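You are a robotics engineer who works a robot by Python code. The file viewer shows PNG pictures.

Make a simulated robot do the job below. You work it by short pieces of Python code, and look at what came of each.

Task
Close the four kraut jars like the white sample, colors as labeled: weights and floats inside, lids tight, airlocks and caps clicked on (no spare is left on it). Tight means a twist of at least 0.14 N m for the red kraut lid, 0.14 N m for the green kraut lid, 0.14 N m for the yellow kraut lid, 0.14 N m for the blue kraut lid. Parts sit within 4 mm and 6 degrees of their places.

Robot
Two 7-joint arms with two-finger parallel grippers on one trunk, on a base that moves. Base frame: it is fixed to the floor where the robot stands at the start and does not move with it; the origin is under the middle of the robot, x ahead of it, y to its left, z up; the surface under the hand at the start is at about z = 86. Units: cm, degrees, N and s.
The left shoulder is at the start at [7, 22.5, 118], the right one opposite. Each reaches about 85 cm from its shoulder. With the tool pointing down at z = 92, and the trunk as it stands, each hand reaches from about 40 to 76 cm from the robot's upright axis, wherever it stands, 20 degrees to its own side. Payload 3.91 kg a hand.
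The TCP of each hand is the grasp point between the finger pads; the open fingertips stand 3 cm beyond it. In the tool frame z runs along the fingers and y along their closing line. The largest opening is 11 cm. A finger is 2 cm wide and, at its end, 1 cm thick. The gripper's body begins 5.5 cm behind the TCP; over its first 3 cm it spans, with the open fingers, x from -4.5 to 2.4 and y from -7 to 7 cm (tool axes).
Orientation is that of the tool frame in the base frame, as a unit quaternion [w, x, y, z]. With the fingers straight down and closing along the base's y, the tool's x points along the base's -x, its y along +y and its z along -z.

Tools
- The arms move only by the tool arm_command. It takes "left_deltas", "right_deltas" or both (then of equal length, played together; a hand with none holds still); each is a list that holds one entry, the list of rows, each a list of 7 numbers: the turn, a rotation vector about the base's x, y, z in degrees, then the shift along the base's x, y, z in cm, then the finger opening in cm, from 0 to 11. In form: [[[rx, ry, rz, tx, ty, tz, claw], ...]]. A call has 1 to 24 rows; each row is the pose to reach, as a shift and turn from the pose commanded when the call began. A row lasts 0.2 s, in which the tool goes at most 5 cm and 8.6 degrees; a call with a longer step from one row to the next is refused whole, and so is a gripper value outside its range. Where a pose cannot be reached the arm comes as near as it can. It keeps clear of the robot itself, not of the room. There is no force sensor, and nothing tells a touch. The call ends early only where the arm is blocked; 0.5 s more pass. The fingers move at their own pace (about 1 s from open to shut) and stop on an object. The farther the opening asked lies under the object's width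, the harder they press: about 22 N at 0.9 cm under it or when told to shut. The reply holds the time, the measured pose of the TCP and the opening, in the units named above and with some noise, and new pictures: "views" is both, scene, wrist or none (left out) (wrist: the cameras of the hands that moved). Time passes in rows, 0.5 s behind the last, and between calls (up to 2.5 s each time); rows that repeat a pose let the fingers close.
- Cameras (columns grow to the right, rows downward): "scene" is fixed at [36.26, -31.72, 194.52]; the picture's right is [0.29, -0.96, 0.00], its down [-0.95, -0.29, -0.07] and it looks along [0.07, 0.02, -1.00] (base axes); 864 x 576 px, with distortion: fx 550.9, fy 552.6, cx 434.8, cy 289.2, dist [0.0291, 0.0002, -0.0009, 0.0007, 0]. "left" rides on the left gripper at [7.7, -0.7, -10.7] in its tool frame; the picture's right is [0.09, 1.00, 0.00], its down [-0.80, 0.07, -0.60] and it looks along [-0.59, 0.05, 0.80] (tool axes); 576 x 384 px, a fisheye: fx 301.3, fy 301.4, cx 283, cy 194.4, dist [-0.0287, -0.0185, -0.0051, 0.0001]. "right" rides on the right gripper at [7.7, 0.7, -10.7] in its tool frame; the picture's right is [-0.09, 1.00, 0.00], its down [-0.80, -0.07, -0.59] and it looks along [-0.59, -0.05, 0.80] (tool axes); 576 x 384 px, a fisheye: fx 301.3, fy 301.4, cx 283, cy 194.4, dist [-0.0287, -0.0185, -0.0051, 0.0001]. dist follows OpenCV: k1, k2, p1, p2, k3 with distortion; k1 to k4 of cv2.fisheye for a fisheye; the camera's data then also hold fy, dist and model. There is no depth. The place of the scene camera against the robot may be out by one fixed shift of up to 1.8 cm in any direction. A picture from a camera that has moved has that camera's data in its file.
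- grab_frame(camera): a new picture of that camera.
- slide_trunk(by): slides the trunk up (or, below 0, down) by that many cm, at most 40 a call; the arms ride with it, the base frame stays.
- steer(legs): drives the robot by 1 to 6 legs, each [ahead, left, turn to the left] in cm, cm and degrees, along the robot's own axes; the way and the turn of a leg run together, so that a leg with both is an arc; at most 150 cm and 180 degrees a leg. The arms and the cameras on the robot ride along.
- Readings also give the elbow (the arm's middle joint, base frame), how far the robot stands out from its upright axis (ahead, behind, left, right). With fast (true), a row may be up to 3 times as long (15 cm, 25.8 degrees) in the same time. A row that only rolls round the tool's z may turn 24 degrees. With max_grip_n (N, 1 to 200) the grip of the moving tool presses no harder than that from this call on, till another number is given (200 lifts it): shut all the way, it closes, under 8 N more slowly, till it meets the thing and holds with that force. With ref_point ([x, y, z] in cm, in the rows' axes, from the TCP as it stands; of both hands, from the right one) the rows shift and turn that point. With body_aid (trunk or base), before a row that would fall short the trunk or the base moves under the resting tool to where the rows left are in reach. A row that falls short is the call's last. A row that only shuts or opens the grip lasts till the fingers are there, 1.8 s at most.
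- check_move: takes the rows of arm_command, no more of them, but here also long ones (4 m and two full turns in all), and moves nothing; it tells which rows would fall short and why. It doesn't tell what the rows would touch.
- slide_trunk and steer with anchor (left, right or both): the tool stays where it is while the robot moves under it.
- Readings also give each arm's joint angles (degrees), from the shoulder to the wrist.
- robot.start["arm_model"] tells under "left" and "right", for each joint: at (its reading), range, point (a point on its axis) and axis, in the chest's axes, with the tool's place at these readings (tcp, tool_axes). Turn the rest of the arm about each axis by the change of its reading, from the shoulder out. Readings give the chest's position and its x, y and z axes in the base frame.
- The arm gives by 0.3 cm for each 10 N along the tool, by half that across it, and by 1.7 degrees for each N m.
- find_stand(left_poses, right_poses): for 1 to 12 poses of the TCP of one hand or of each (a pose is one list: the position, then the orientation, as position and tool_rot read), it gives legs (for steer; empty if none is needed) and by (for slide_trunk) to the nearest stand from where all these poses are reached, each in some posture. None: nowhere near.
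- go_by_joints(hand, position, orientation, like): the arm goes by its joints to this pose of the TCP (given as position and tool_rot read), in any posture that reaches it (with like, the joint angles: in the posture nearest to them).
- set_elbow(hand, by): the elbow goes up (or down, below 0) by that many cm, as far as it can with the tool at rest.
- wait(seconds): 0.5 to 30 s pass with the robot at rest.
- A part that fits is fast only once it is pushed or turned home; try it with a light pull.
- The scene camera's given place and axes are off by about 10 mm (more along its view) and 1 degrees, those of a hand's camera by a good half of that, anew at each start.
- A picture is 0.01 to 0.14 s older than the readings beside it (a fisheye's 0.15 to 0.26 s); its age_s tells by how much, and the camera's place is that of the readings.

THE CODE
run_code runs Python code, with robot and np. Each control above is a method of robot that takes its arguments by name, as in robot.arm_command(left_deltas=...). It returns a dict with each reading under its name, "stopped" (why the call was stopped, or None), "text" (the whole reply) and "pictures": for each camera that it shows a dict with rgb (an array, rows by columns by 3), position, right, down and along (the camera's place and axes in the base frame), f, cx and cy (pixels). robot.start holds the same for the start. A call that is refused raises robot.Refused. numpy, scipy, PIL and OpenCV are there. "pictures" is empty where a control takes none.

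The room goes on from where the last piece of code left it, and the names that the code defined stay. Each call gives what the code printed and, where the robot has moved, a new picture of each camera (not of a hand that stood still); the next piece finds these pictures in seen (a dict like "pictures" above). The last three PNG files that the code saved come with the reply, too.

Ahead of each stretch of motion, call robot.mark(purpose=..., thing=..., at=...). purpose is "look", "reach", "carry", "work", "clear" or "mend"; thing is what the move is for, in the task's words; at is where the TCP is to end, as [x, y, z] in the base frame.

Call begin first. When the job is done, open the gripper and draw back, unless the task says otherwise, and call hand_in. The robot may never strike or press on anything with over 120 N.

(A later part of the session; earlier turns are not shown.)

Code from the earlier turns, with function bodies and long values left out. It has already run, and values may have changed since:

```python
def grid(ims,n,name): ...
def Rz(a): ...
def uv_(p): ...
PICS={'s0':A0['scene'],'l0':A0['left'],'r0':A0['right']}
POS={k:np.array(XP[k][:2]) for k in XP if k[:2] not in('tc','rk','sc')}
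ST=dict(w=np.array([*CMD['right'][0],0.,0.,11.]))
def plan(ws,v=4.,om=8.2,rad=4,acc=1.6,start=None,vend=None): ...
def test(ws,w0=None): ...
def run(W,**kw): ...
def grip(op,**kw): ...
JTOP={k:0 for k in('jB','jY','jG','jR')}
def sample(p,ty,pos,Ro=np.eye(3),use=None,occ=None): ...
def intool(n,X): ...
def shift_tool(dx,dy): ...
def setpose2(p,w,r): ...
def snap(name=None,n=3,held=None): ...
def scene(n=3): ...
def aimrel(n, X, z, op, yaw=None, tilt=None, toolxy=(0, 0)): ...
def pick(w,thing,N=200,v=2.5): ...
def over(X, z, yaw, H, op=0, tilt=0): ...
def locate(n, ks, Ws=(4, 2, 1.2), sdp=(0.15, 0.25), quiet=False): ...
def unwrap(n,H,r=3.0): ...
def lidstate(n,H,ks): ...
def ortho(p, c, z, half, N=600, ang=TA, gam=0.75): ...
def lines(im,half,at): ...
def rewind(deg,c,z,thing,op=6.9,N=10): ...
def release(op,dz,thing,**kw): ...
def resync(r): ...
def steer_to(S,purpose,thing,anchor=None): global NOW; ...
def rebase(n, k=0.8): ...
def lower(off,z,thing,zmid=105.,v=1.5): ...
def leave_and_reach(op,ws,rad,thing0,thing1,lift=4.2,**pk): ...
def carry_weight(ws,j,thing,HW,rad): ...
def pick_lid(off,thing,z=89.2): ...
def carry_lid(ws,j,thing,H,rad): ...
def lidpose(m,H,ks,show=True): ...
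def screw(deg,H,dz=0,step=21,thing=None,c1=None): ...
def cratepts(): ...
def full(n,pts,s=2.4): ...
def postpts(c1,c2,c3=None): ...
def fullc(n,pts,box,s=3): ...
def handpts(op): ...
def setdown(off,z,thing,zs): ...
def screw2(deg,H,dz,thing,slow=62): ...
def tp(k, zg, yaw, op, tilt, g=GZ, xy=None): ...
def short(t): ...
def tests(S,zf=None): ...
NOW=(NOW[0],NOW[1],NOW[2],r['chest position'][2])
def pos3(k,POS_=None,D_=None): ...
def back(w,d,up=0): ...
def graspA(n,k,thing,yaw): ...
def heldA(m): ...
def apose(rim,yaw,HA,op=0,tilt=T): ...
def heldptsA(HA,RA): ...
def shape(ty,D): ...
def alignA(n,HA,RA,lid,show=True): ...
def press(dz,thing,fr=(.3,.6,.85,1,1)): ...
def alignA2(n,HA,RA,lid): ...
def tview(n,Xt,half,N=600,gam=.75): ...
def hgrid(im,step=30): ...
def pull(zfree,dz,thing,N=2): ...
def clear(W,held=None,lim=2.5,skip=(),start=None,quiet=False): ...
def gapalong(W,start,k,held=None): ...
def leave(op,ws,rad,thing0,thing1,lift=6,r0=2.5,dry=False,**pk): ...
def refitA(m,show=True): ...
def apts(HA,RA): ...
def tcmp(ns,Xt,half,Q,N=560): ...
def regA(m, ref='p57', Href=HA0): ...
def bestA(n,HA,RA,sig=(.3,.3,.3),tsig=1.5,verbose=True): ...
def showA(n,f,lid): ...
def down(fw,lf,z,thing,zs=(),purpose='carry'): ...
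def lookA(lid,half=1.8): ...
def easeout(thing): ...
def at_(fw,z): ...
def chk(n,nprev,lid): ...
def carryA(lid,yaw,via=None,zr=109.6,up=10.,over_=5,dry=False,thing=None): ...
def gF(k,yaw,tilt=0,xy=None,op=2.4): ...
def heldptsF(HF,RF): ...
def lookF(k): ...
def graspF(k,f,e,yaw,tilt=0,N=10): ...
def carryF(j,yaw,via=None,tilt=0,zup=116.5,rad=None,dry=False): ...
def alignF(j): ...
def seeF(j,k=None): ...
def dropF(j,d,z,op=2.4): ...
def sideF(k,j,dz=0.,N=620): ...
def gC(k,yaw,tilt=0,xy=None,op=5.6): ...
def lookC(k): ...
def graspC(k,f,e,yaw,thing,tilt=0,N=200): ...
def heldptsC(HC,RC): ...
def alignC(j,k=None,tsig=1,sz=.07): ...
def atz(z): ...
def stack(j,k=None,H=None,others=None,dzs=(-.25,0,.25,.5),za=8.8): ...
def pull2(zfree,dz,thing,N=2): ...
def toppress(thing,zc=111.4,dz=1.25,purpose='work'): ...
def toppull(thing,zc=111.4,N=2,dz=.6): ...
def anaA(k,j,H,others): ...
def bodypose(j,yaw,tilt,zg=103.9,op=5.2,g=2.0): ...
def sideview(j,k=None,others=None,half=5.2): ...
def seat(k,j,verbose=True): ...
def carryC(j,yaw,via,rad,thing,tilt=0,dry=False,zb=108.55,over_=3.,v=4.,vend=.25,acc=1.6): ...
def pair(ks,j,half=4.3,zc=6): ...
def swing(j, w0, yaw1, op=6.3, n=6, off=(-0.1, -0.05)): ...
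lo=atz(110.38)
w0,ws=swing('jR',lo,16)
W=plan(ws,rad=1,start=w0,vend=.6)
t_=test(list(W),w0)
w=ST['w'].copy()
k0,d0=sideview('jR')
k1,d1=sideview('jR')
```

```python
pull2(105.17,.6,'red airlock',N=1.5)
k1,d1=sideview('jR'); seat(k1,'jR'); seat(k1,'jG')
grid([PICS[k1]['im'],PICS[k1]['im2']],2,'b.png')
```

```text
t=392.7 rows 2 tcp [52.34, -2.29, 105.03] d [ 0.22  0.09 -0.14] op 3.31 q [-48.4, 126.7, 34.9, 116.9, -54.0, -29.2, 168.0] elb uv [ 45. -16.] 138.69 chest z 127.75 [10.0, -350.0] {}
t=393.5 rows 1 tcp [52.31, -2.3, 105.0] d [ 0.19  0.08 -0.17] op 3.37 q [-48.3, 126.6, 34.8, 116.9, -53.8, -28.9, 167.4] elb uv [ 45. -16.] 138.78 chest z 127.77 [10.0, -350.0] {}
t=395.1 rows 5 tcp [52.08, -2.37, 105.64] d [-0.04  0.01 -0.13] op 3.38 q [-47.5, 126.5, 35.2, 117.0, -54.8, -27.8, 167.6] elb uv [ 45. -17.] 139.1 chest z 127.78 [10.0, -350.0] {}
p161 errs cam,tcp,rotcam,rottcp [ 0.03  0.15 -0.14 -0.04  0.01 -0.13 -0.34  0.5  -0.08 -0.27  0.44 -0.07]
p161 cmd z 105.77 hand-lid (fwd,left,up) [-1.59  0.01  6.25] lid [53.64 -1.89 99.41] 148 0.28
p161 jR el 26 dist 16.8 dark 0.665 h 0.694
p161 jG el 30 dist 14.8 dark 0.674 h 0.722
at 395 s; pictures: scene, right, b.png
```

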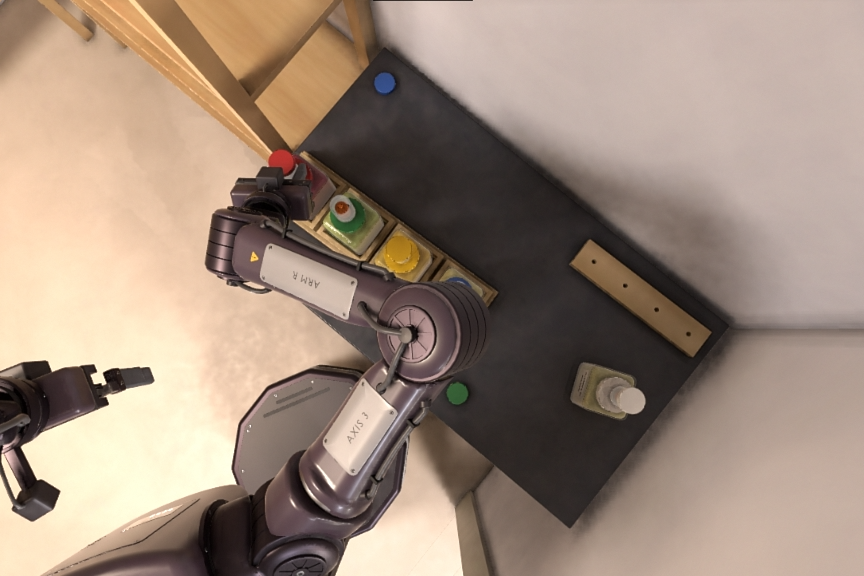

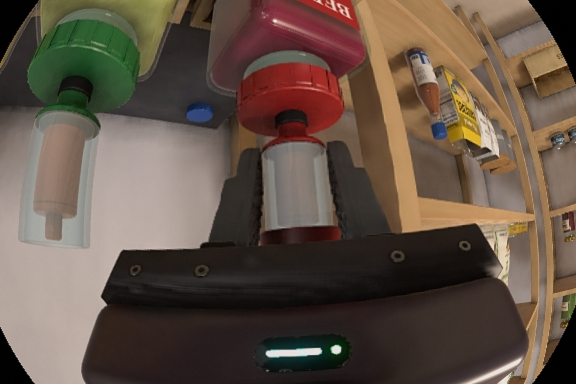

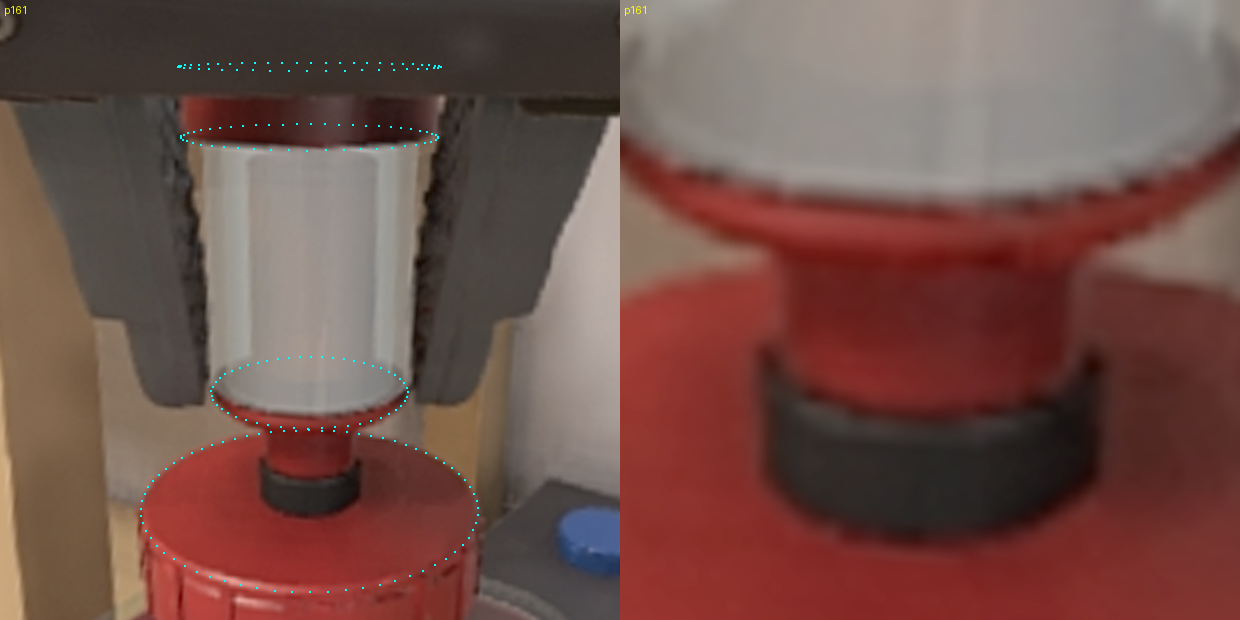

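```python
print(NOW, uv_(POS['capG']))
for yaw in(-60,-30,0,20,45,70):
    g=gC('capG',yaw); h=g.copy(); h[2]+=2.8; h2=g.copy(); h2[2]=100
    print(yaw,test([h2,h,g])[:260]); clear([h,g],start=h2,lim=3)
for yaw in(12,16):
    print('jG',yaw,test([tp('lidG@',109,yaw,5,0,g=2.55),bodypose('jG',yaw,42)]))
```

```text
(-10.5, -11.44, 39.9, 127.62) [ 39.03 -27.97]
-60 right hand would fall short: row 1, 2, 3 (row 1: joint 1, 7 at its end (1 is at the shoulder); short by 41.2 cm and 75.0 degrees; another posture of the arm reaches the last pose; with body_aid the robot looks for a place from which the rows are in reach)
rows 2 clearances {'finger-table': (0.2, 2.0), 'finger-capG': (0.7, 1.7)}
-30 right hand would fall short: row 1, 2, 3 (row 1: joint 1, 7 at its end (1 is at the shoulder); short by 34.1 cm and 45.0 degrees; another posture of the arm reaches the last pose; with body_aid the robot looks for a place from which the rows are in reach)
rows 2 clearances {'finger-table': (0.2, 2.0), 'finger-capG': (0.7, 1.7)}
0 right hand would fall short: row 1 (row 1: joint 4, 5 at its end (1 is at the shoulder); short by 20.1 cm and 19.0 degrees; another posture of the arm reaches the last pose; with body_aid the robot looks for a place from which the rows are in reach)
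rows 2 clearances {'finger-table': (0.2, 2.0), 'finger-capG': (0.7, 1.7)}
20 right hand would fall short: row 1 (row 1: joint 4, 5 at its end (1 is at the shoulder); short by 19.0 cm and 17.0 degrees; another posture of the arm reaches the last pose; with body_aid the robot looks for a place from which the rows are in reach)
rows 2 clearances {'finger-table': (0.2, 2.0), 'finger-capG': (0.7, 1.7)}
45 right hand would fall short: row 1, 2, 3 (row 1: joint 1, 5 at its end (1 is at the shoulder); short by 23.6 cm and 25.0 degrees; another posture of the arm reaches the last pose; with body_aid the robot looks for a place from which the rows are in reach)
rows 2 clearances {'finger-table': (0.2, 2.0), 'finger-capG': (0.7, 1.7)}
70 right hand would fall short: row 1 (row 1: joint 2, 4 at its end (1 is at the shoulder); short by 3.7 cm and 5.0 degrees; another posture of the arm reaches the last pose; with body_aid the robot looks for a place from which the rows are in reach)
rows 2 clearances {'finger-table': (0.2, 2.0), 'finger-capG': (0.7, 1.7)}
jG 12 every row is in reach
jG 16 every row is in reach
at 395 s; pictures: scene
```

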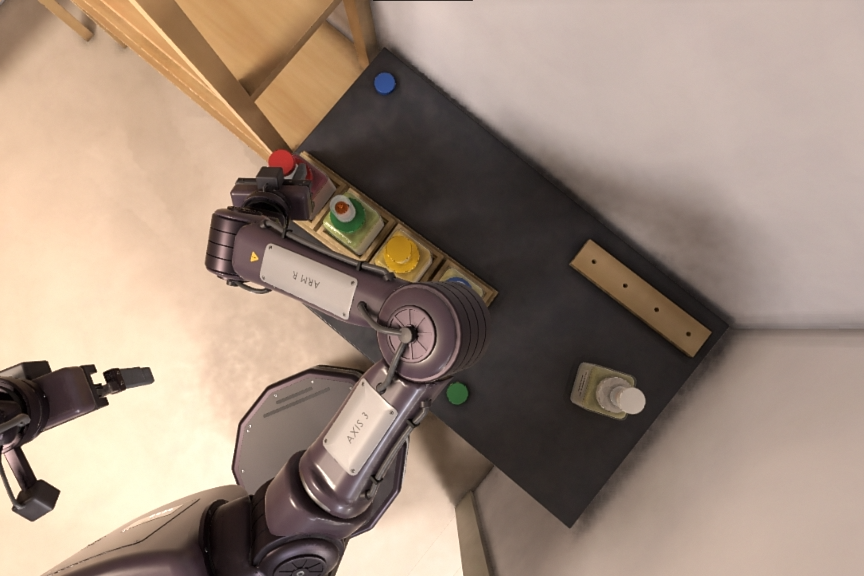

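```python
w=ST['w'].copy(); w[5]=6.6
a=w.copy(); a[2]+=8.8; a[4]=34; a[3]=20
for yaw in(-20,10,40,70):
    g=gC('capG',yaw); h=g.copy(); h[2]+=2.8
    m1=np.array([44,-36,116,yaw,0,5.6]); m2=np.array([31,-46,108,yaw,0,5.6]); m3=np.array([26,-41.3,97,yaw,0,5.6])
    ws=[a,m1,m2,m3,h]; W=plan(ws,rad=[2.5,9,6,3],start=w,vend=.5)
    print(yaw); c=clear(W,start=w,lim=3.5); print(test((list(W)+[g])[-24:],w)[:250])
```

```text
-20
rows 23 clearances {'finger-jG': (3.0, 0.0), 'finger-jR': (1.1, 1.7), 'body-jG': (2.0, 0.0), 'body-jR': (3.3, 0.0), 'finger-jB': (1.8, 13.7), 'finger-capG': (2.0, 23.0), 'finger-table': (3.0, 23.0)}
right hand would fall short: row 17, 18, 19 (row 17: joint 2, 5 at its end (1 is at the shoulder); short by 0.6 cm and 0.0 degrees; another posture of the arm reaches the last pose; with body_aid the robot looks for a place from which the rows are in
10
rows 23 clearances {'finger-jG': (3.0, 0.0), 'finger-jR': (1.1, 1.7), 'body-jG': (2.0, 0.0), 'body-jR': (3.3, 0.0), 'finger-jB': (2.2, 13.3), 'finger-capG': (2.0, 23.0), 'finger-table': (3.0, 23.0)}
right hand would fall short: row 18, 19, 20 (row 18: joint 2, 5 at its end (1 is at the shoulder); short by 4.1 cm and 0.0 degrees; another posture of the arm reaches the last pose; with body_aid the robot looks for a place from which the rows are in
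40
rows 23 clearances {'finger-jG': (3.0, 0.0), 'finger-jR': (1.1, 1.7), 'body-jG': (2.0, 0.0), 'body-jR': (3.3, 0.0), 'finger-jB': (2.9, 12.7), 'finger-capG': (2.0, 23.0), 'finger-table': (3.0, 23.0)}
right hand would fall short: row 17, 18, 19 (row 17: joint 2, 5 at its end (1 is at the shoulder); short by 0.6 cm and 0.0 degrees; another posture of the arm reaches the last pose; with body_aid the robot looks for a place from which the rows are in
70
rows 23 clearances {'finger-jG': (3.0, 0.0), 'finger-jR': (1.1, 1.7), 'body-jG': (2.0, 0.0), 'body-jR': (3.3, 0.0), 'finger-jB': (3.3, 12.7), 'finger-capG': (2.0, 23.0), 'finger-table': (3.0, 23.0)}
right hand would fall short: row 17, 18, 19 (row 17: joint 2, 5 at its end (1 is at the shoulder); short by 0.7 cm and 0.0 degrees; another posture of the arm reaches the last pose; with body_aid the robot looks for a place from which the rows are in
at 395 s; pictures: scene
```

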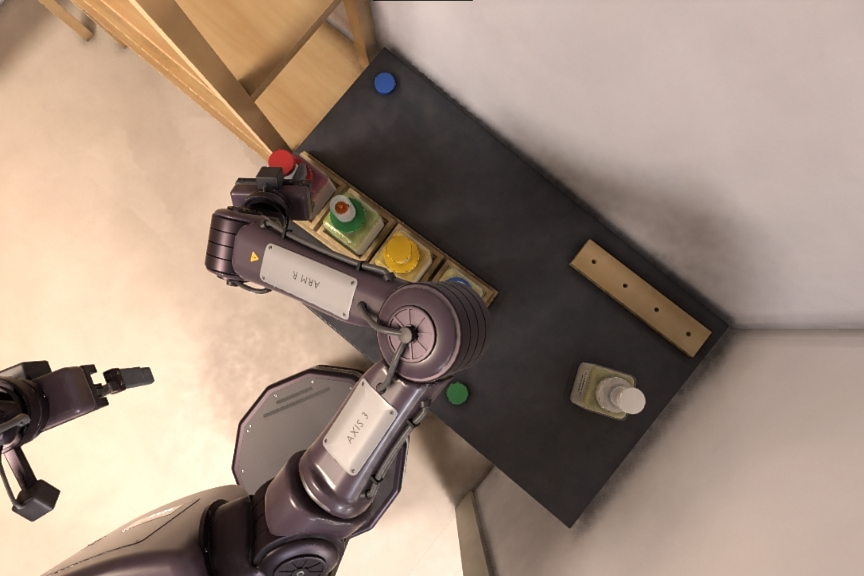

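```python
w=ST['w'].copy(); w[5]=6.6
a=w.copy(); a[2]+=8.8; a[4]=34; a[3]=20
for yaw in(10,40):
  for m2xy,z2 in(((33,-48),104),((34,-48),100),((35,-49),98)):
    g=gC('capG',yaw); h=g.copy(); h[2]+=2.8
    m1=np.array([44,-41,117,yaw,0,5.6]); m2=np.array([*m2xy,z2,yaw,0,5.6]); m3=np.array([27.5,-42.7,93.6,yaw,0,5.6])
    ws=[a,m1,m2,m3,h]; W=plan(ws,rad=[2.5,8,6,3],start=w,vend=.5,v=4.4)
    print(yaw,m2xy,z2); c=clear(W,start=w,lim=3.5); print(test((list(W)+[g])[-24:],w)[:150])
```

```text
10 (33, -48) 104
rows 22 clearances {'finger-jG': (3.0, 0.0), 'finger-jR': (1.1, 1.7), 'body-jG': (2.0, 0.0), 'body-jR': (3.3, 0.0), 'finger-jB': (3.2, 12.7), 'finger-capG': (2.0, 21.7), 'finger-table': (3.0, 22.0)}
every row is in reach
10 (34, -48) 100
rows 22 clearances {'finger-jG': (3.0, 0.0), 'finger-jR': (1.1, 1.7), 'body-jG': (2.0, 0.0), 'body-jR': (3.3, 0.0), 'finger-jB': (2.6, 12.7), 'finger-capG': (2.0, 21.7), 'finger-table': (3.0, 22.0)}
every row is in reach
10 (35, -49) 98
rows 23 clearances {'finger-jG': (3.0, 0.0), 'finger-jR': (1.1, 1.7), 'body-jG': (2.0, 0.0), 'body-jR': (3.3, 0.0), 'finger-jB': (2.6, 13.3), 'finger-capG': (2.0, 22.7), 'finger-table': (3.0, 23.0)}
every row is in reach
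40 (33, -48) 104
rows 22 clearances {'finger-jG': (3.0, 0.0), 'finger-jR': (1.1, 1.7), 'body-jG': (2.0, 0.0), 'body-jR': (3.3, 0.0), 'finger-capG': (2.0, 21.7), 'finger-table': (3.0, 22.0)}
every row is in reach
40 (34, -48) 100
rows 22 clearances {'finger-jG': (3.0, 0.0), 'finger-jR': (1.1, 1.7), 'body-jG': (2.0, 0.0), 'body-jR': (3.3, 0.0), 'finger-jB': (3.2, 12.3), 'finger-capG': (2.0, 21.7), 'finger-table': (3.0, 22.0)}
every row is in reach
40 (35, -49) 98
rows 23 clearances {'finger-jG': (3.0, 0.0), 'finger-jR': (1.1, 1.7), 'body-jG': (2.0, 0.0), 'body-jR': (3.3, 0.0), 'finger-jB': (3.2, 12.7), 'finger-capG': (2.0, 22.7), 'finger-table': (3.0, 23.0)}
every row is in reach
at 395 s; pictures: scene
```

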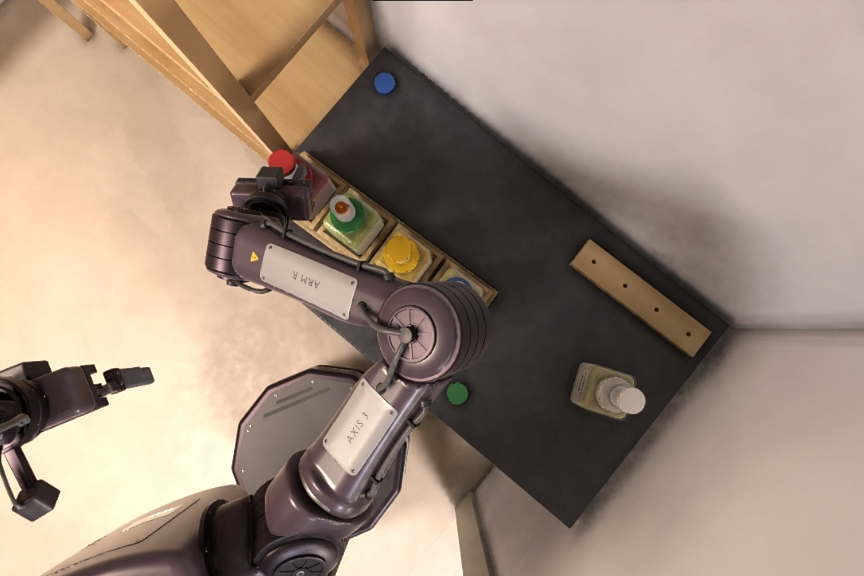

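```python
w=ST['w'].copy(); w[5]=6.6; yaw=25
a=w.copy(); a[2]+=9; a[4]=35
g=gC('capG',yaw); h=g.copy(); h[2]+=2.8
m1=np.array([44,-41,117,yaw,0,5.6]); m2=np.array([33.5,-48.3,103,yaw,0,5.6]); m3=np.array([27.5,-42.7,93.6,yaw,0,5.6])
W=plan([a,m1,m2,m3,h],rad=[2.5,8,6,3],start=w,vend=.45,v=4.3); c=clear(W,start=w,lim=3.5); t_=test((list(W)+[g])[-24:],w); print(t_)
if t_.startswith('every') and all(v[0]>1 for v in c.values()) and len(W)<=24:
    robot.mark(purpose='clear',thing='red airlock',at=[round(float(x),1) for x in w[:3]]); grip(6.6,max_grip_n=200)
    k=snap(); seat(k,'jR')
    robot.mark(purpose='reach',thing='green cap',at=[round(float(x),1) for x in h[:3]]); run(W)
    n,f,e=lookC('capG')
```

```text
rows 23 clearances {'finger-jG': (3.0, 0.0), 'finger-jR': (1.2, 2.3), 'body-jG': (2.0, 0.0), 'body-jR': (3.3, 0.0), 'finger-jB': (3.4, 13.3), 'finger-capG': (2.0, 22.7), 'finger-table': (3.0, 23.0)}
every row is in reach
t=396.1 rows 1 tcp [52.16, -2.3, 105.48] d [ 0.04  0.08 -0.29] op 6.6 q [-47.5, 126.6, 35.2, 116.9, -54.8, -27.6, 167.6] elb uv [ 45. -17.] 139.1 chest z 127.77 [10.0, -350.0] {}
p162 errs cam,tcp,rotcam,rottcp [ 0.01  0.11 -0.05  0.04  0.08 -0.29 -0.22  0.57  0.02 -0.2   0.45  0.08]
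p162 jR el 27 dist 16.7 dark 0.66 h 0.689
t=401.2 rows 23 tcp [25.52, -40.8, 91.94] d [ 0.09 -0.07 -0.08] op 5.69 q [52.8, 137.2, -105.3, 135.8, -41.8, -7.2, 96.3] elb uv [ 29. -44.] 139.64 chest z 127.53 [80.0, -280.0] {}
p163 errs cam,tcp,rotcam,rottcp [-0.03 -0.06  0.08  0.09 -0.07 -0.08 -0.12  0.16 -0.01 -0.05  0.22  0.07]
fit [ 25.45 -40.79  86.08] [ 25.43 -40.73] 122 0.31 err [ 0.03 -0.05  0.  ] in tool [-0.01  0.    5.94]
at 401 s; pictures: scene, right, a.png
```

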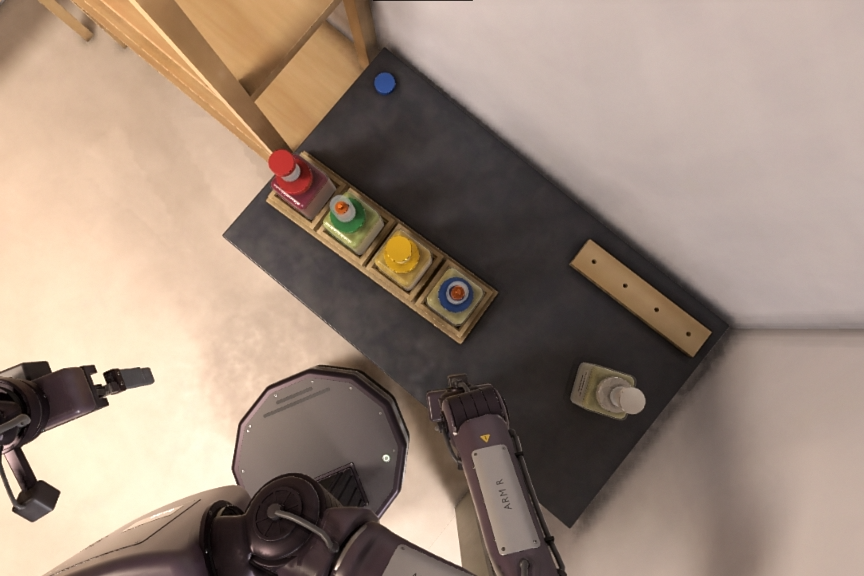

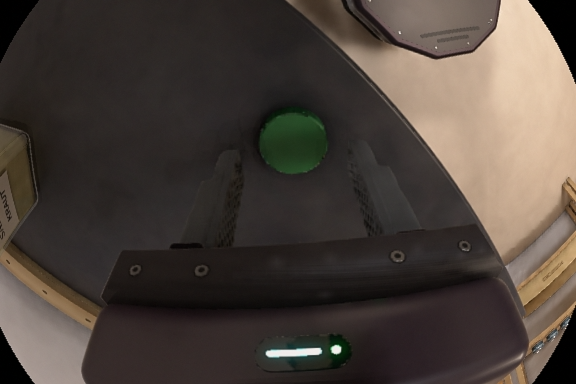

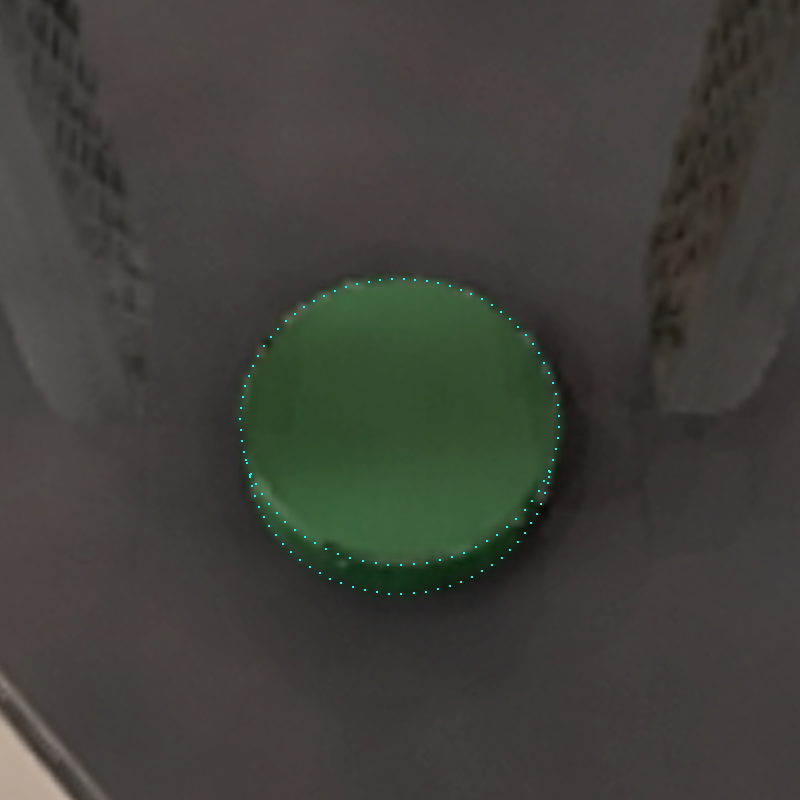

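```python
m,HC,RC=graspC('capG',f,e,25,'green cap')
w=ST['w'].copy()
a=w.copy(); a[2]=93; a[:2]+=[.5,-.5]
m2=np.array([33.5,-47.8,103,25,0,0]); m1=np.array([43,-41,116.5,25,0,0])
carryC('jG',20,[a,m2,m1],[2.5,6,8,2.2],'green cap',dry=True,over_=4.,v=4.3)
```

```text
t=403.4 rows 5 tcp [25.46, -40.77, 89.09] d [ 0.02 -0.02 -0.13] op 3.96 q [53.6, 132.0, -110.5, 132.3, -37.7, -10.0, 95.5] elb uv [ 31. -44.] 138.16 chest z 127.53 [80.0, -280.0] {}
p164 errs cam,tcp,rotcam,rottcp [ 0.03  0.05  0.02  0.02 -0.02 -0.13 -0.13  0.37 -0.05  0.04  0.36  0.07]
bottom in tool [0.03 0.01 3.09] tilt [ 0.65 -0.08] [0.02 0.02 0.04 0.59 0.49] 99 0.23 pos [ 25.41 -40.75  86.08]
rows 22 clearances {'finger-table': (0.2, 0.0), 'held-table': (0.0, 0.0), 'finger-jB': (3.4, 8.7), 'finger-jG': (0.5, 22.0), 'held-jG': (0.4, 22.0)}
every row is in reach 22
[29.6, 29.7, 29.8, 30.1, 30.7, 31.1, 30.5, 29.2, 28.0, 25.6, 22.1, 18.1, 14.2, 10.7, 7.8, 5.6, 4.6, 4.5, 3.8, 2.4, 1.4, 0.7, 0.4]
at 403 s; pictures: scene, right, a.png
```

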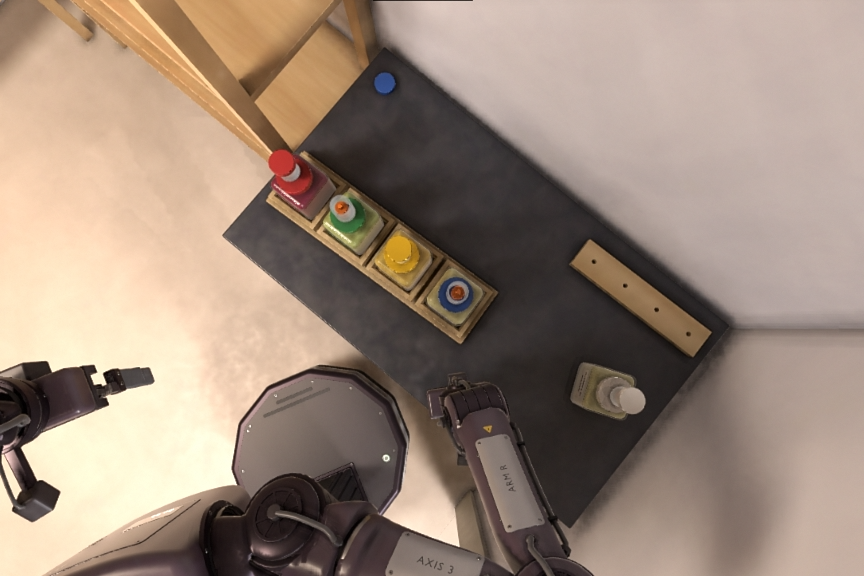

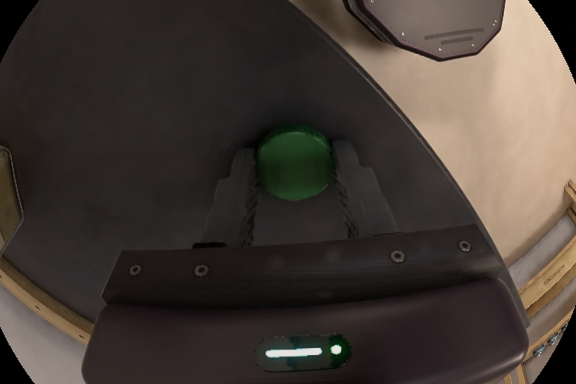

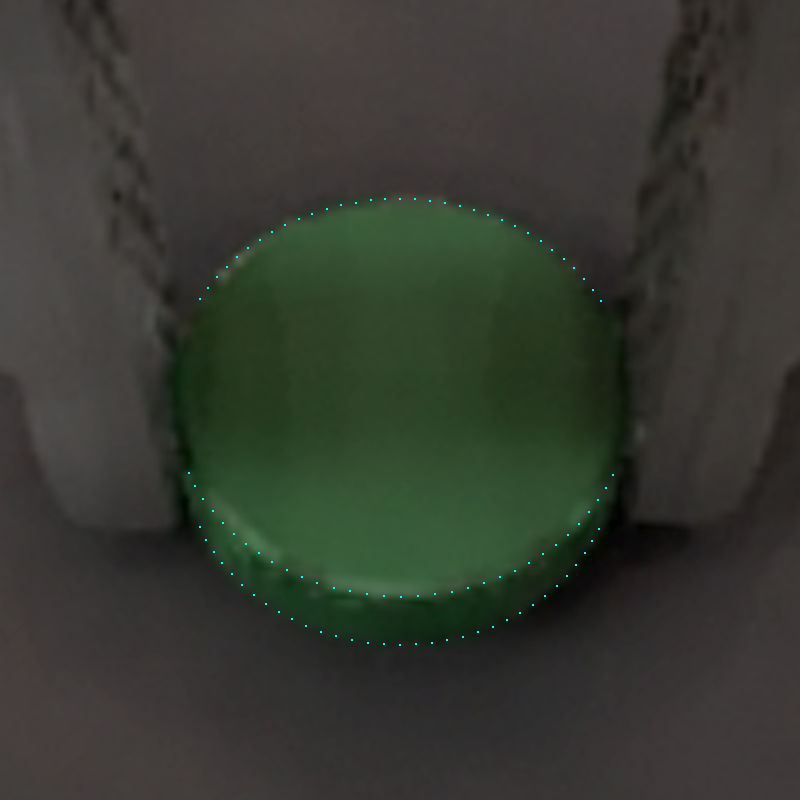

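```python
r=carryC('jG',14,[a,m2,m1],[2.5,6,8,2.2],'green cap',over_=4.,v=4.1)
if r: k,d1,d2=alignC('jG')
```

```text
rows 23 clearances {'finger-table': (0.2, 0.0), 'held-table': (0.0, 0.0), 'finger-jB': (3.3, 9.3), 'finger-jG': (0.5, 23.0), 'held-jG': (0.4, 23.0)}
every row is in reach 23
[29.6, 29.7, 29.8, 30.0, 30.6, 31.1, 30.8, 29.7, 28.5, 27.1, 24.2, 20.8, 17.0, 13.3, 10.0, 7.3, 5.3, 4.5, 4.4, 3.6, 2.3, 1.3, 0.7, 0.4]
t=408.2 rows 23 tcp [49.99, -12.83, 111.49] d [ 0.25  0.04 -0.15] op 3.96 q [-24.3, 132.2, 15.2, 102.2, -65.5, 33.6, 150.3] elb uv [ 42. -20.] 145.31 chest z 127.68 [20.0, -330.0] {}
p165 errs cam,tcp,rotcam,rottcp [ 0.07  0.14  0.06  0.25  0.04 -0.15  0.09  0.18  0.19  0.2   0.26  0.25]
cap in tool [ 0.01 -0.01  3.17] was [0.03 0.01 3.09] axis [ 0.35 -0.24]
rim-bottom [ 0.03 -0.06 -0.43] by lid [ 0.01 -0.05 -0.45] rim [ 49.89 -12.85 108.01] 50 0.14 lid [ 49.87 -12.84  99.36] 105 0.37
at 408 s; pictures: scene, right, a.png
```

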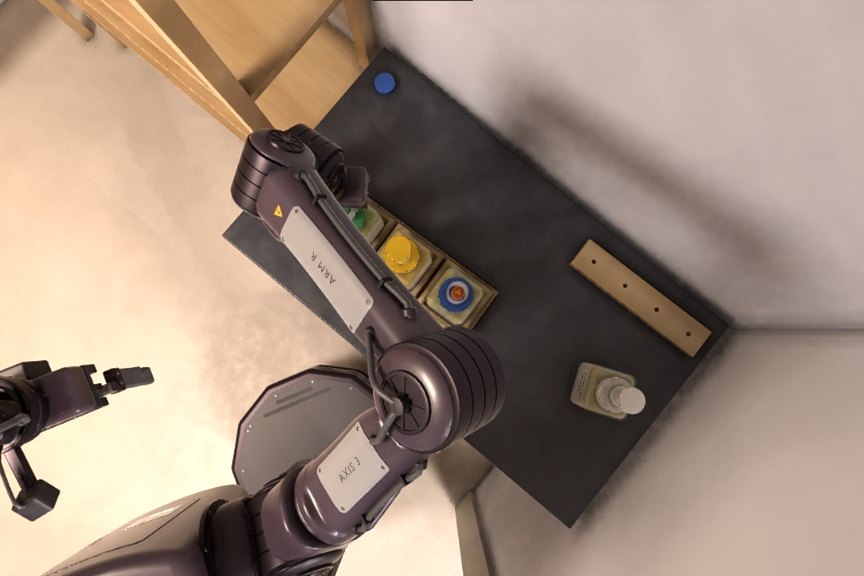

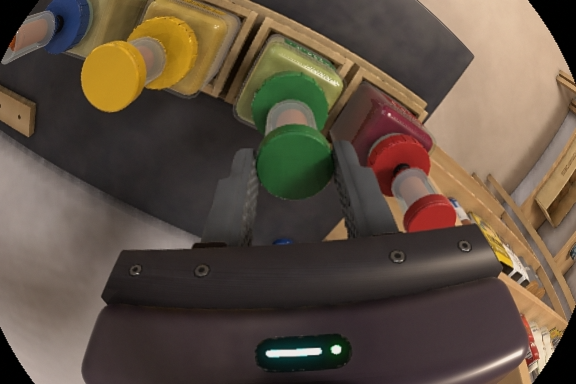

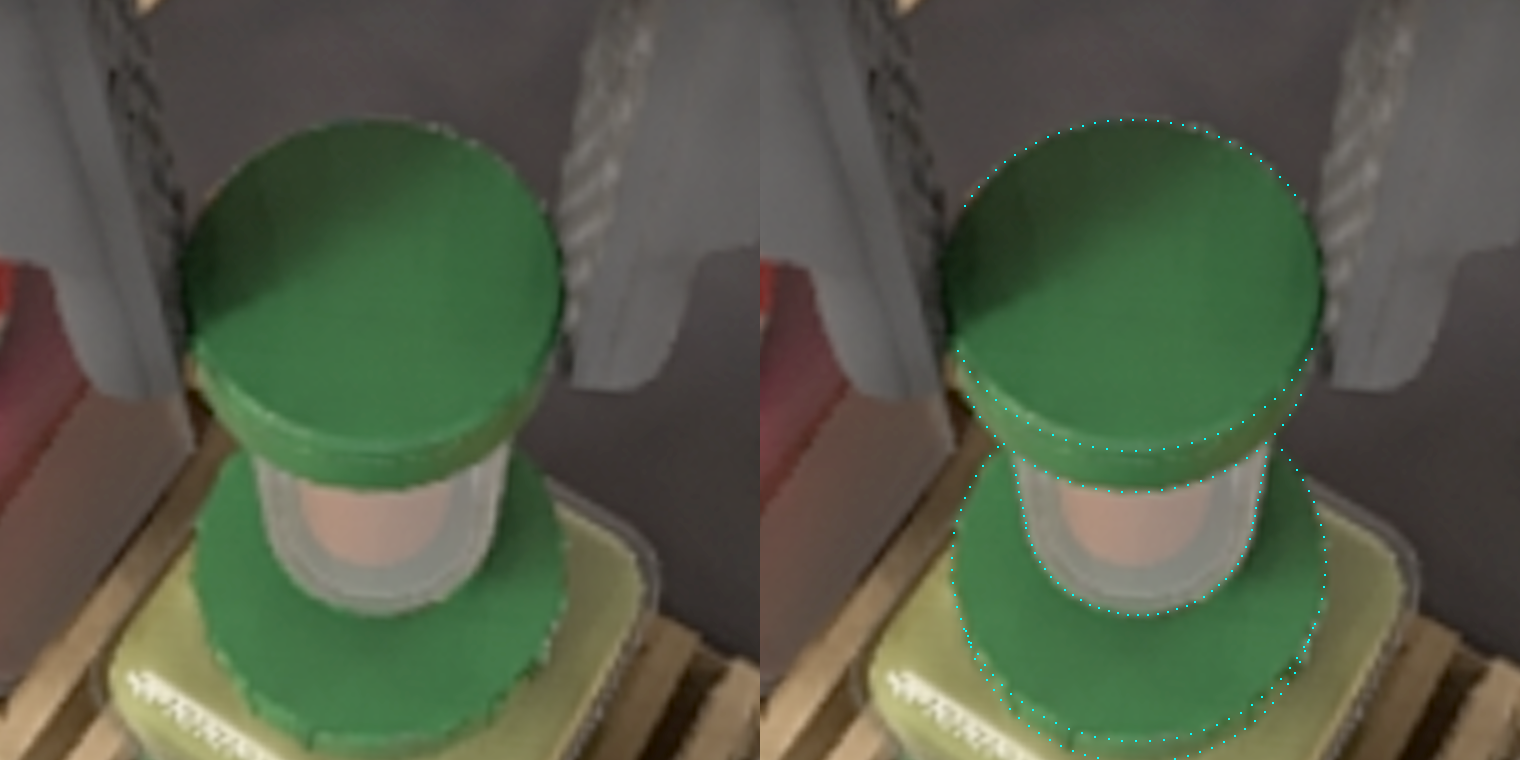

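```python
w=ST['w'].copy(); Ry=Rz(w[3]); rows=[]
for z,fw in zip([111.42,111.1,110.8,110.5,110.2,109.9,109.65,109.5,109.47],[.03,.03,.03,.03,0,-.03,-.06,-.07,-.07]):
    q=atz(z); q[:3]+=Ry@[fw,-.05,0]; rows.append(q)
robot.mark(purpose='work',thing='green cap',at=[round(float(x),1) for x in rows[-1][:3]]); run(rows)
kp=snap(); pair([k,kp],'jG')
```

```text
t=410.5 rows 9 tcp [49.78, -12.69, 110.09] d [0.1  0.24 0.62] op 3.97 q [-26.1, 131.3, 15.4, 102.8, -63.9, 31.4, 151.3] elb uv [ 42. -20.] 144.68 chest z 127.73 [20.0, -330.0] {}
p166 errs cam,tcp,rotcam,rottcp [ 0.01  0.32  0.82  0.1   0.24  0.62  0.14 -0.24  0.15  0.14 -0.21  0.14]
p165 [ 49.87 -12.86  99.39] [-0.02 -0.09 12.22]
p166 [ 49.79 -12.88  99.39] [ 0.01 -0.2  10.66]
at 410 s; pictures: scene, right, a.png
```

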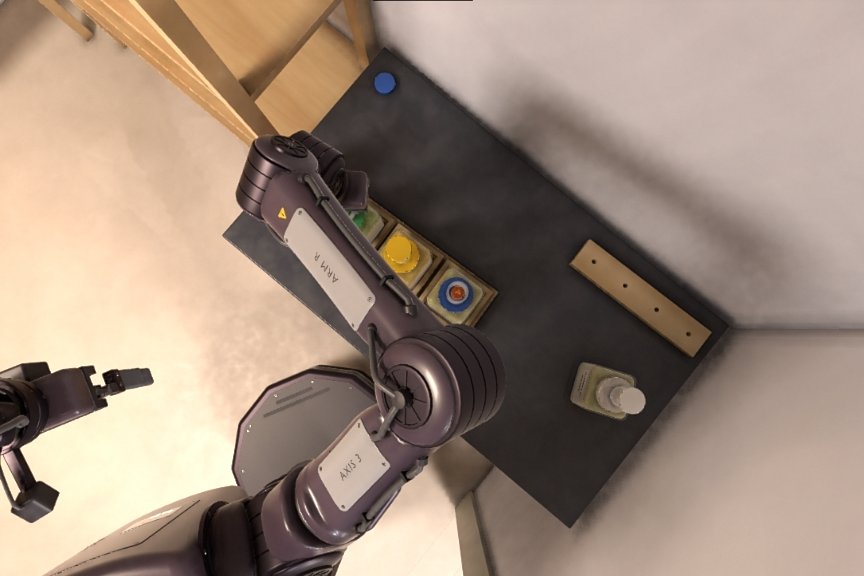

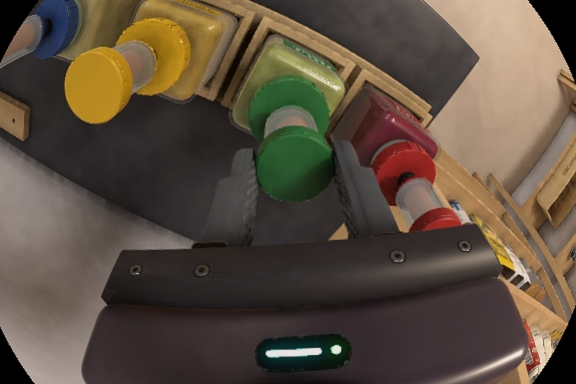

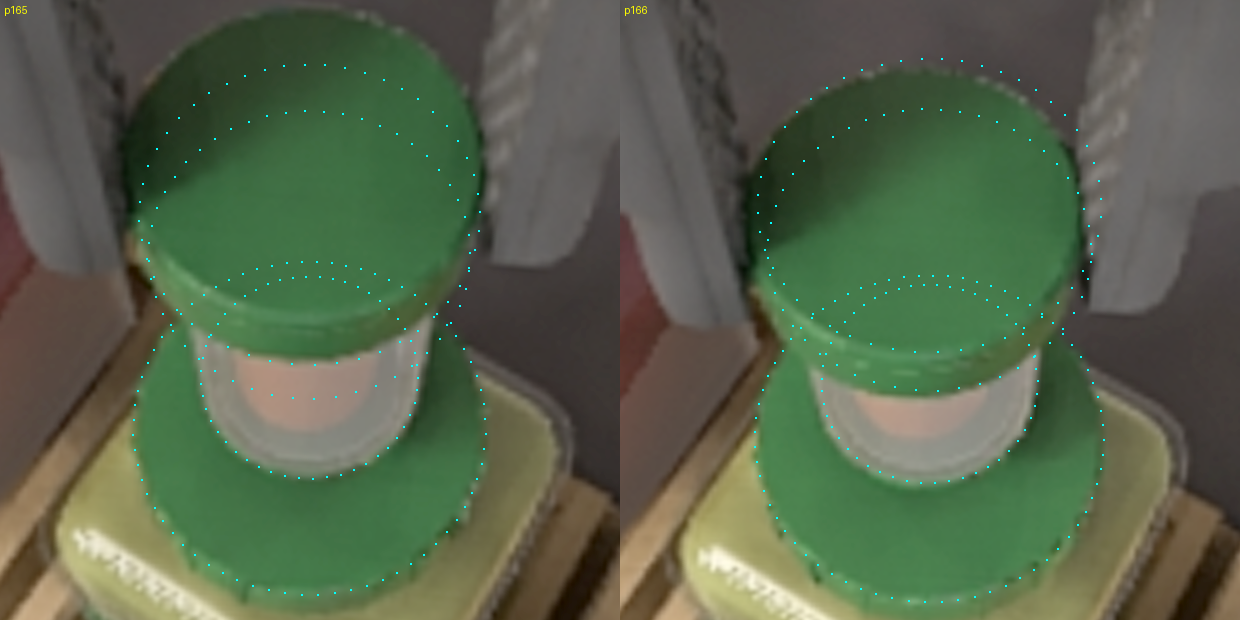

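```python
w=ST['w'].copy(); w[:2]+=(Rz(w[3])@[.07,0,0])[:2]
robot.mark(purpose='work',thing='green cap',at=[round(float(x),1) for x in atz(110.75)[:3]])
run([atz(109.9),atz(110.15)]); run([atz(110.15)],max_grip_n=1)
ka=snap()
run([atz(z) for z in(110.23,110.35,110.5,110.65,110.75)])
kb=snap(); pair([kp,ka,kb],'jG')
```

```text
t=411.1 rows 2 tcp [49.9, -12.6, 109.98] d [ 0.15  0.31 -0.17] op 3.96 q [-25.9, 131.4, 15.3, 102.7, -64.1, 31.8, 151.1] elb uv [ 42. -20.] 144.68 chest z 127.65 [20.0, -330.0] {}
t=412.0 rows 1 tcp [49.89, -12.64, 109.94] d [ 0.14  0.27 -0.21] op 4.09 q [-26.2, 131.5, 15.3, 102.6, -64.2, 31.8, 151.2] elb uv [ 42. -20.] 144.93 chest z 127.68 [20.0, -330.0] {}
p167 errs cam,tcp,rotcam,rottcp [-0.06  0.15  0.04  0.14  0.27 -0.21 -0.15  0.19 -0.03 -0.24  0.09  0.14]
t=413.3 rows 5 tcp [49.79, -12.87, 110.53] d [ 0.04  0.04 -0.22] op 4.09 q [-25.4, 131.6, 15.3, 102.5, -64.8, 32.4, 150.9] elb uv [ 42. -20.] 144.9 chest z 127.68 [20.0, -330.0] {}
p168 errs cam,tcp,rotcam,rottcp [-0.01  0.   -0.03  0.04  0.04 -0.22  0.01  0.21 -0.05 -0.04  0.34  0.01]
p166 [ 49.79 -12.88  99.39] [ 0.01 -0.2  10.66]
p167 [ 49.83 -12.81  99.4 ] [-0.06 -0.05 10.68]
p168 [ 49.9  -12.93  99.41] [-0.16 -0.08 11.25]
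at 413 s; pictures: scene, right, a.png
```

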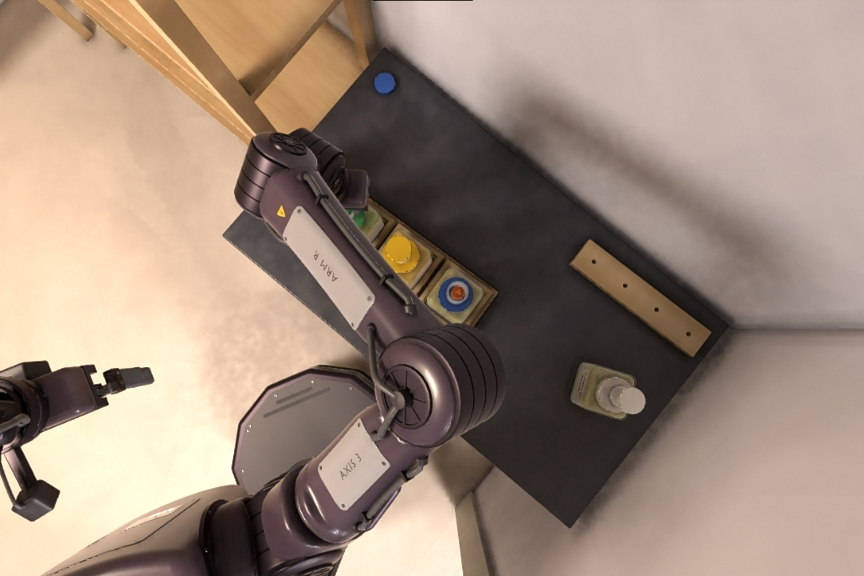

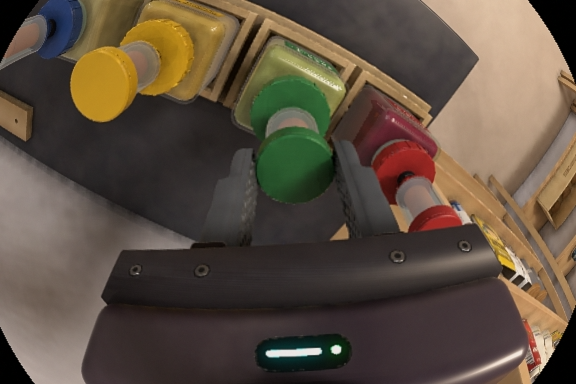

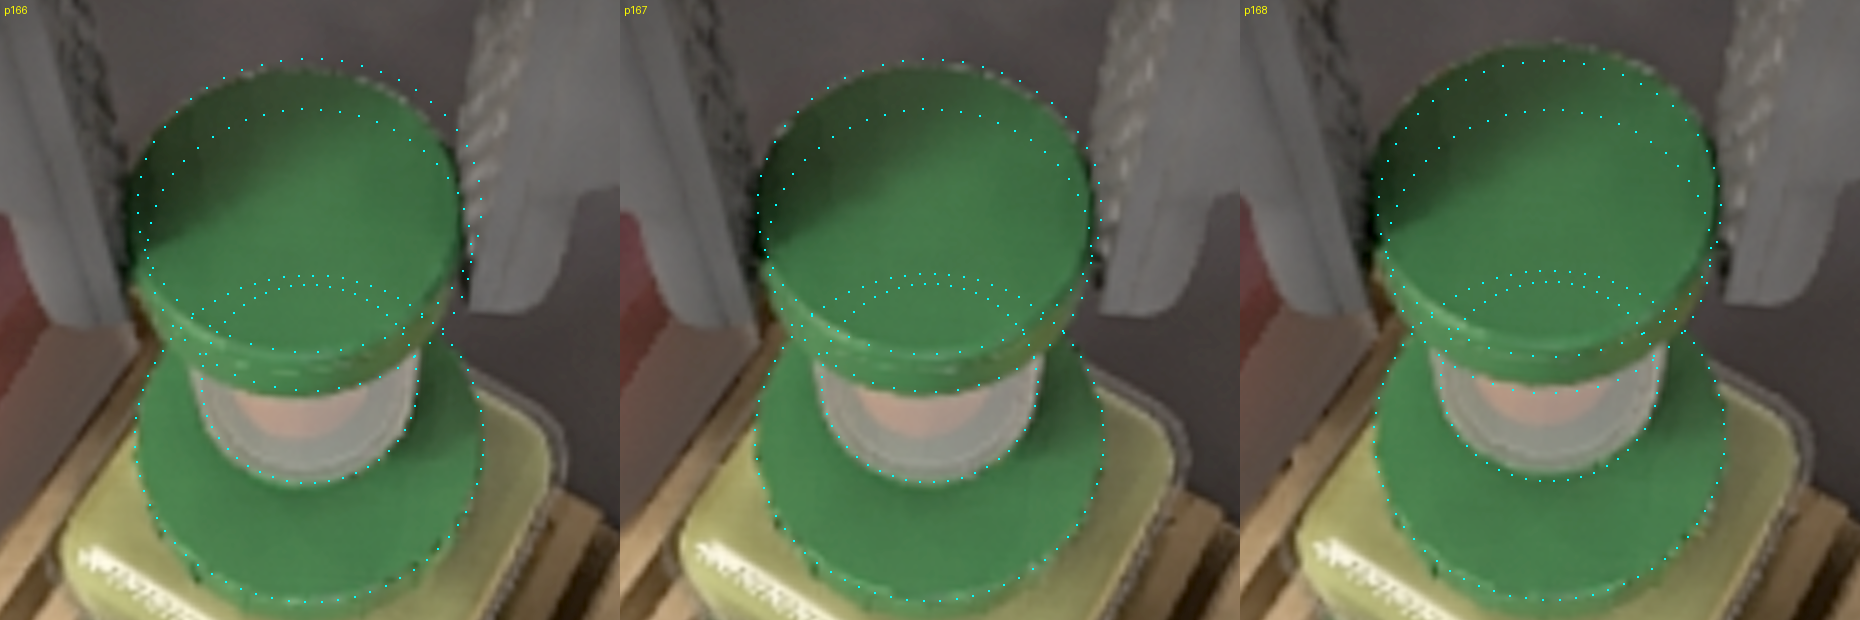

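```python
JTOP['jG']=3
w=ST['w'].copy(); lo=atz(110.25)
w0,ws=swing('jG',lo,14,off=(-.06,-.1)); W=plan(ws,rad=1,start=w0,vend=.6); c=clear(W,start=w0,lim=3.5)
up=W[-1].copy(); up[2]+=2.5
t_=test(list(W)+[up],w0); print(t_)
if t_.startswith('every') and all(v[0]>=.9 for v in c.values()):
    robot.mark(purpose='mend',thing='green airlock',at=[round(float(x),1) for x in W[-1,:3]])
    run([atz(110.5),atz(110.32),lo,w0]+list(W),max_grip_n=200)
    k0,d0=sideview('jG'); seat(k0,'jG'); seat(k0,'jY'); seat(k0,'jR'); grid([PICS[k0]['im'],PICS[k0]['im2']],2,'b.png')
```

```text
rows 9 clearances {'finger-jG': (1.0, 0.0), 'body-jY': (1.8, 8.0), 'finger-jY': (2.8, 9.0), 'body-jG': (3.0, 8.7)}
every row is in reach
t=416.6 rows 13 tcp [48.5, -13.3, 105.32] d [ 0.03 -0.04 -0.07] op 6.25 q [-6.9, 112.3, -6.6, 133.4, -49.8, -32.2, 157.5] elb uv [ 44. -29.] 138.52 chest z 127.68 [20.0, -340.0] {}
p169 errs cam,tcp,rotcam,rottcp [ 0.14  0.01  0.05  0.03 -0.04 -0.07  0.1   0.58 -0.08  0.12  0.47 -0.03]
p169 cmd z 105.39 hand-lid (fwd,left,up) [-1.39 -0.04  5.96] lid [ 49.88 -12.89  99.42] 150 0.48
p169 jG el 26 dist 16.5 dark 0.738 h 0.772
p169 jY el 29 dist 14.9 dark 0.66 h 0.7
p169 jR el 17 dist 24.1 dark 0.679 h 0.68
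at 417 s; pictures: scene, right, b.png
```

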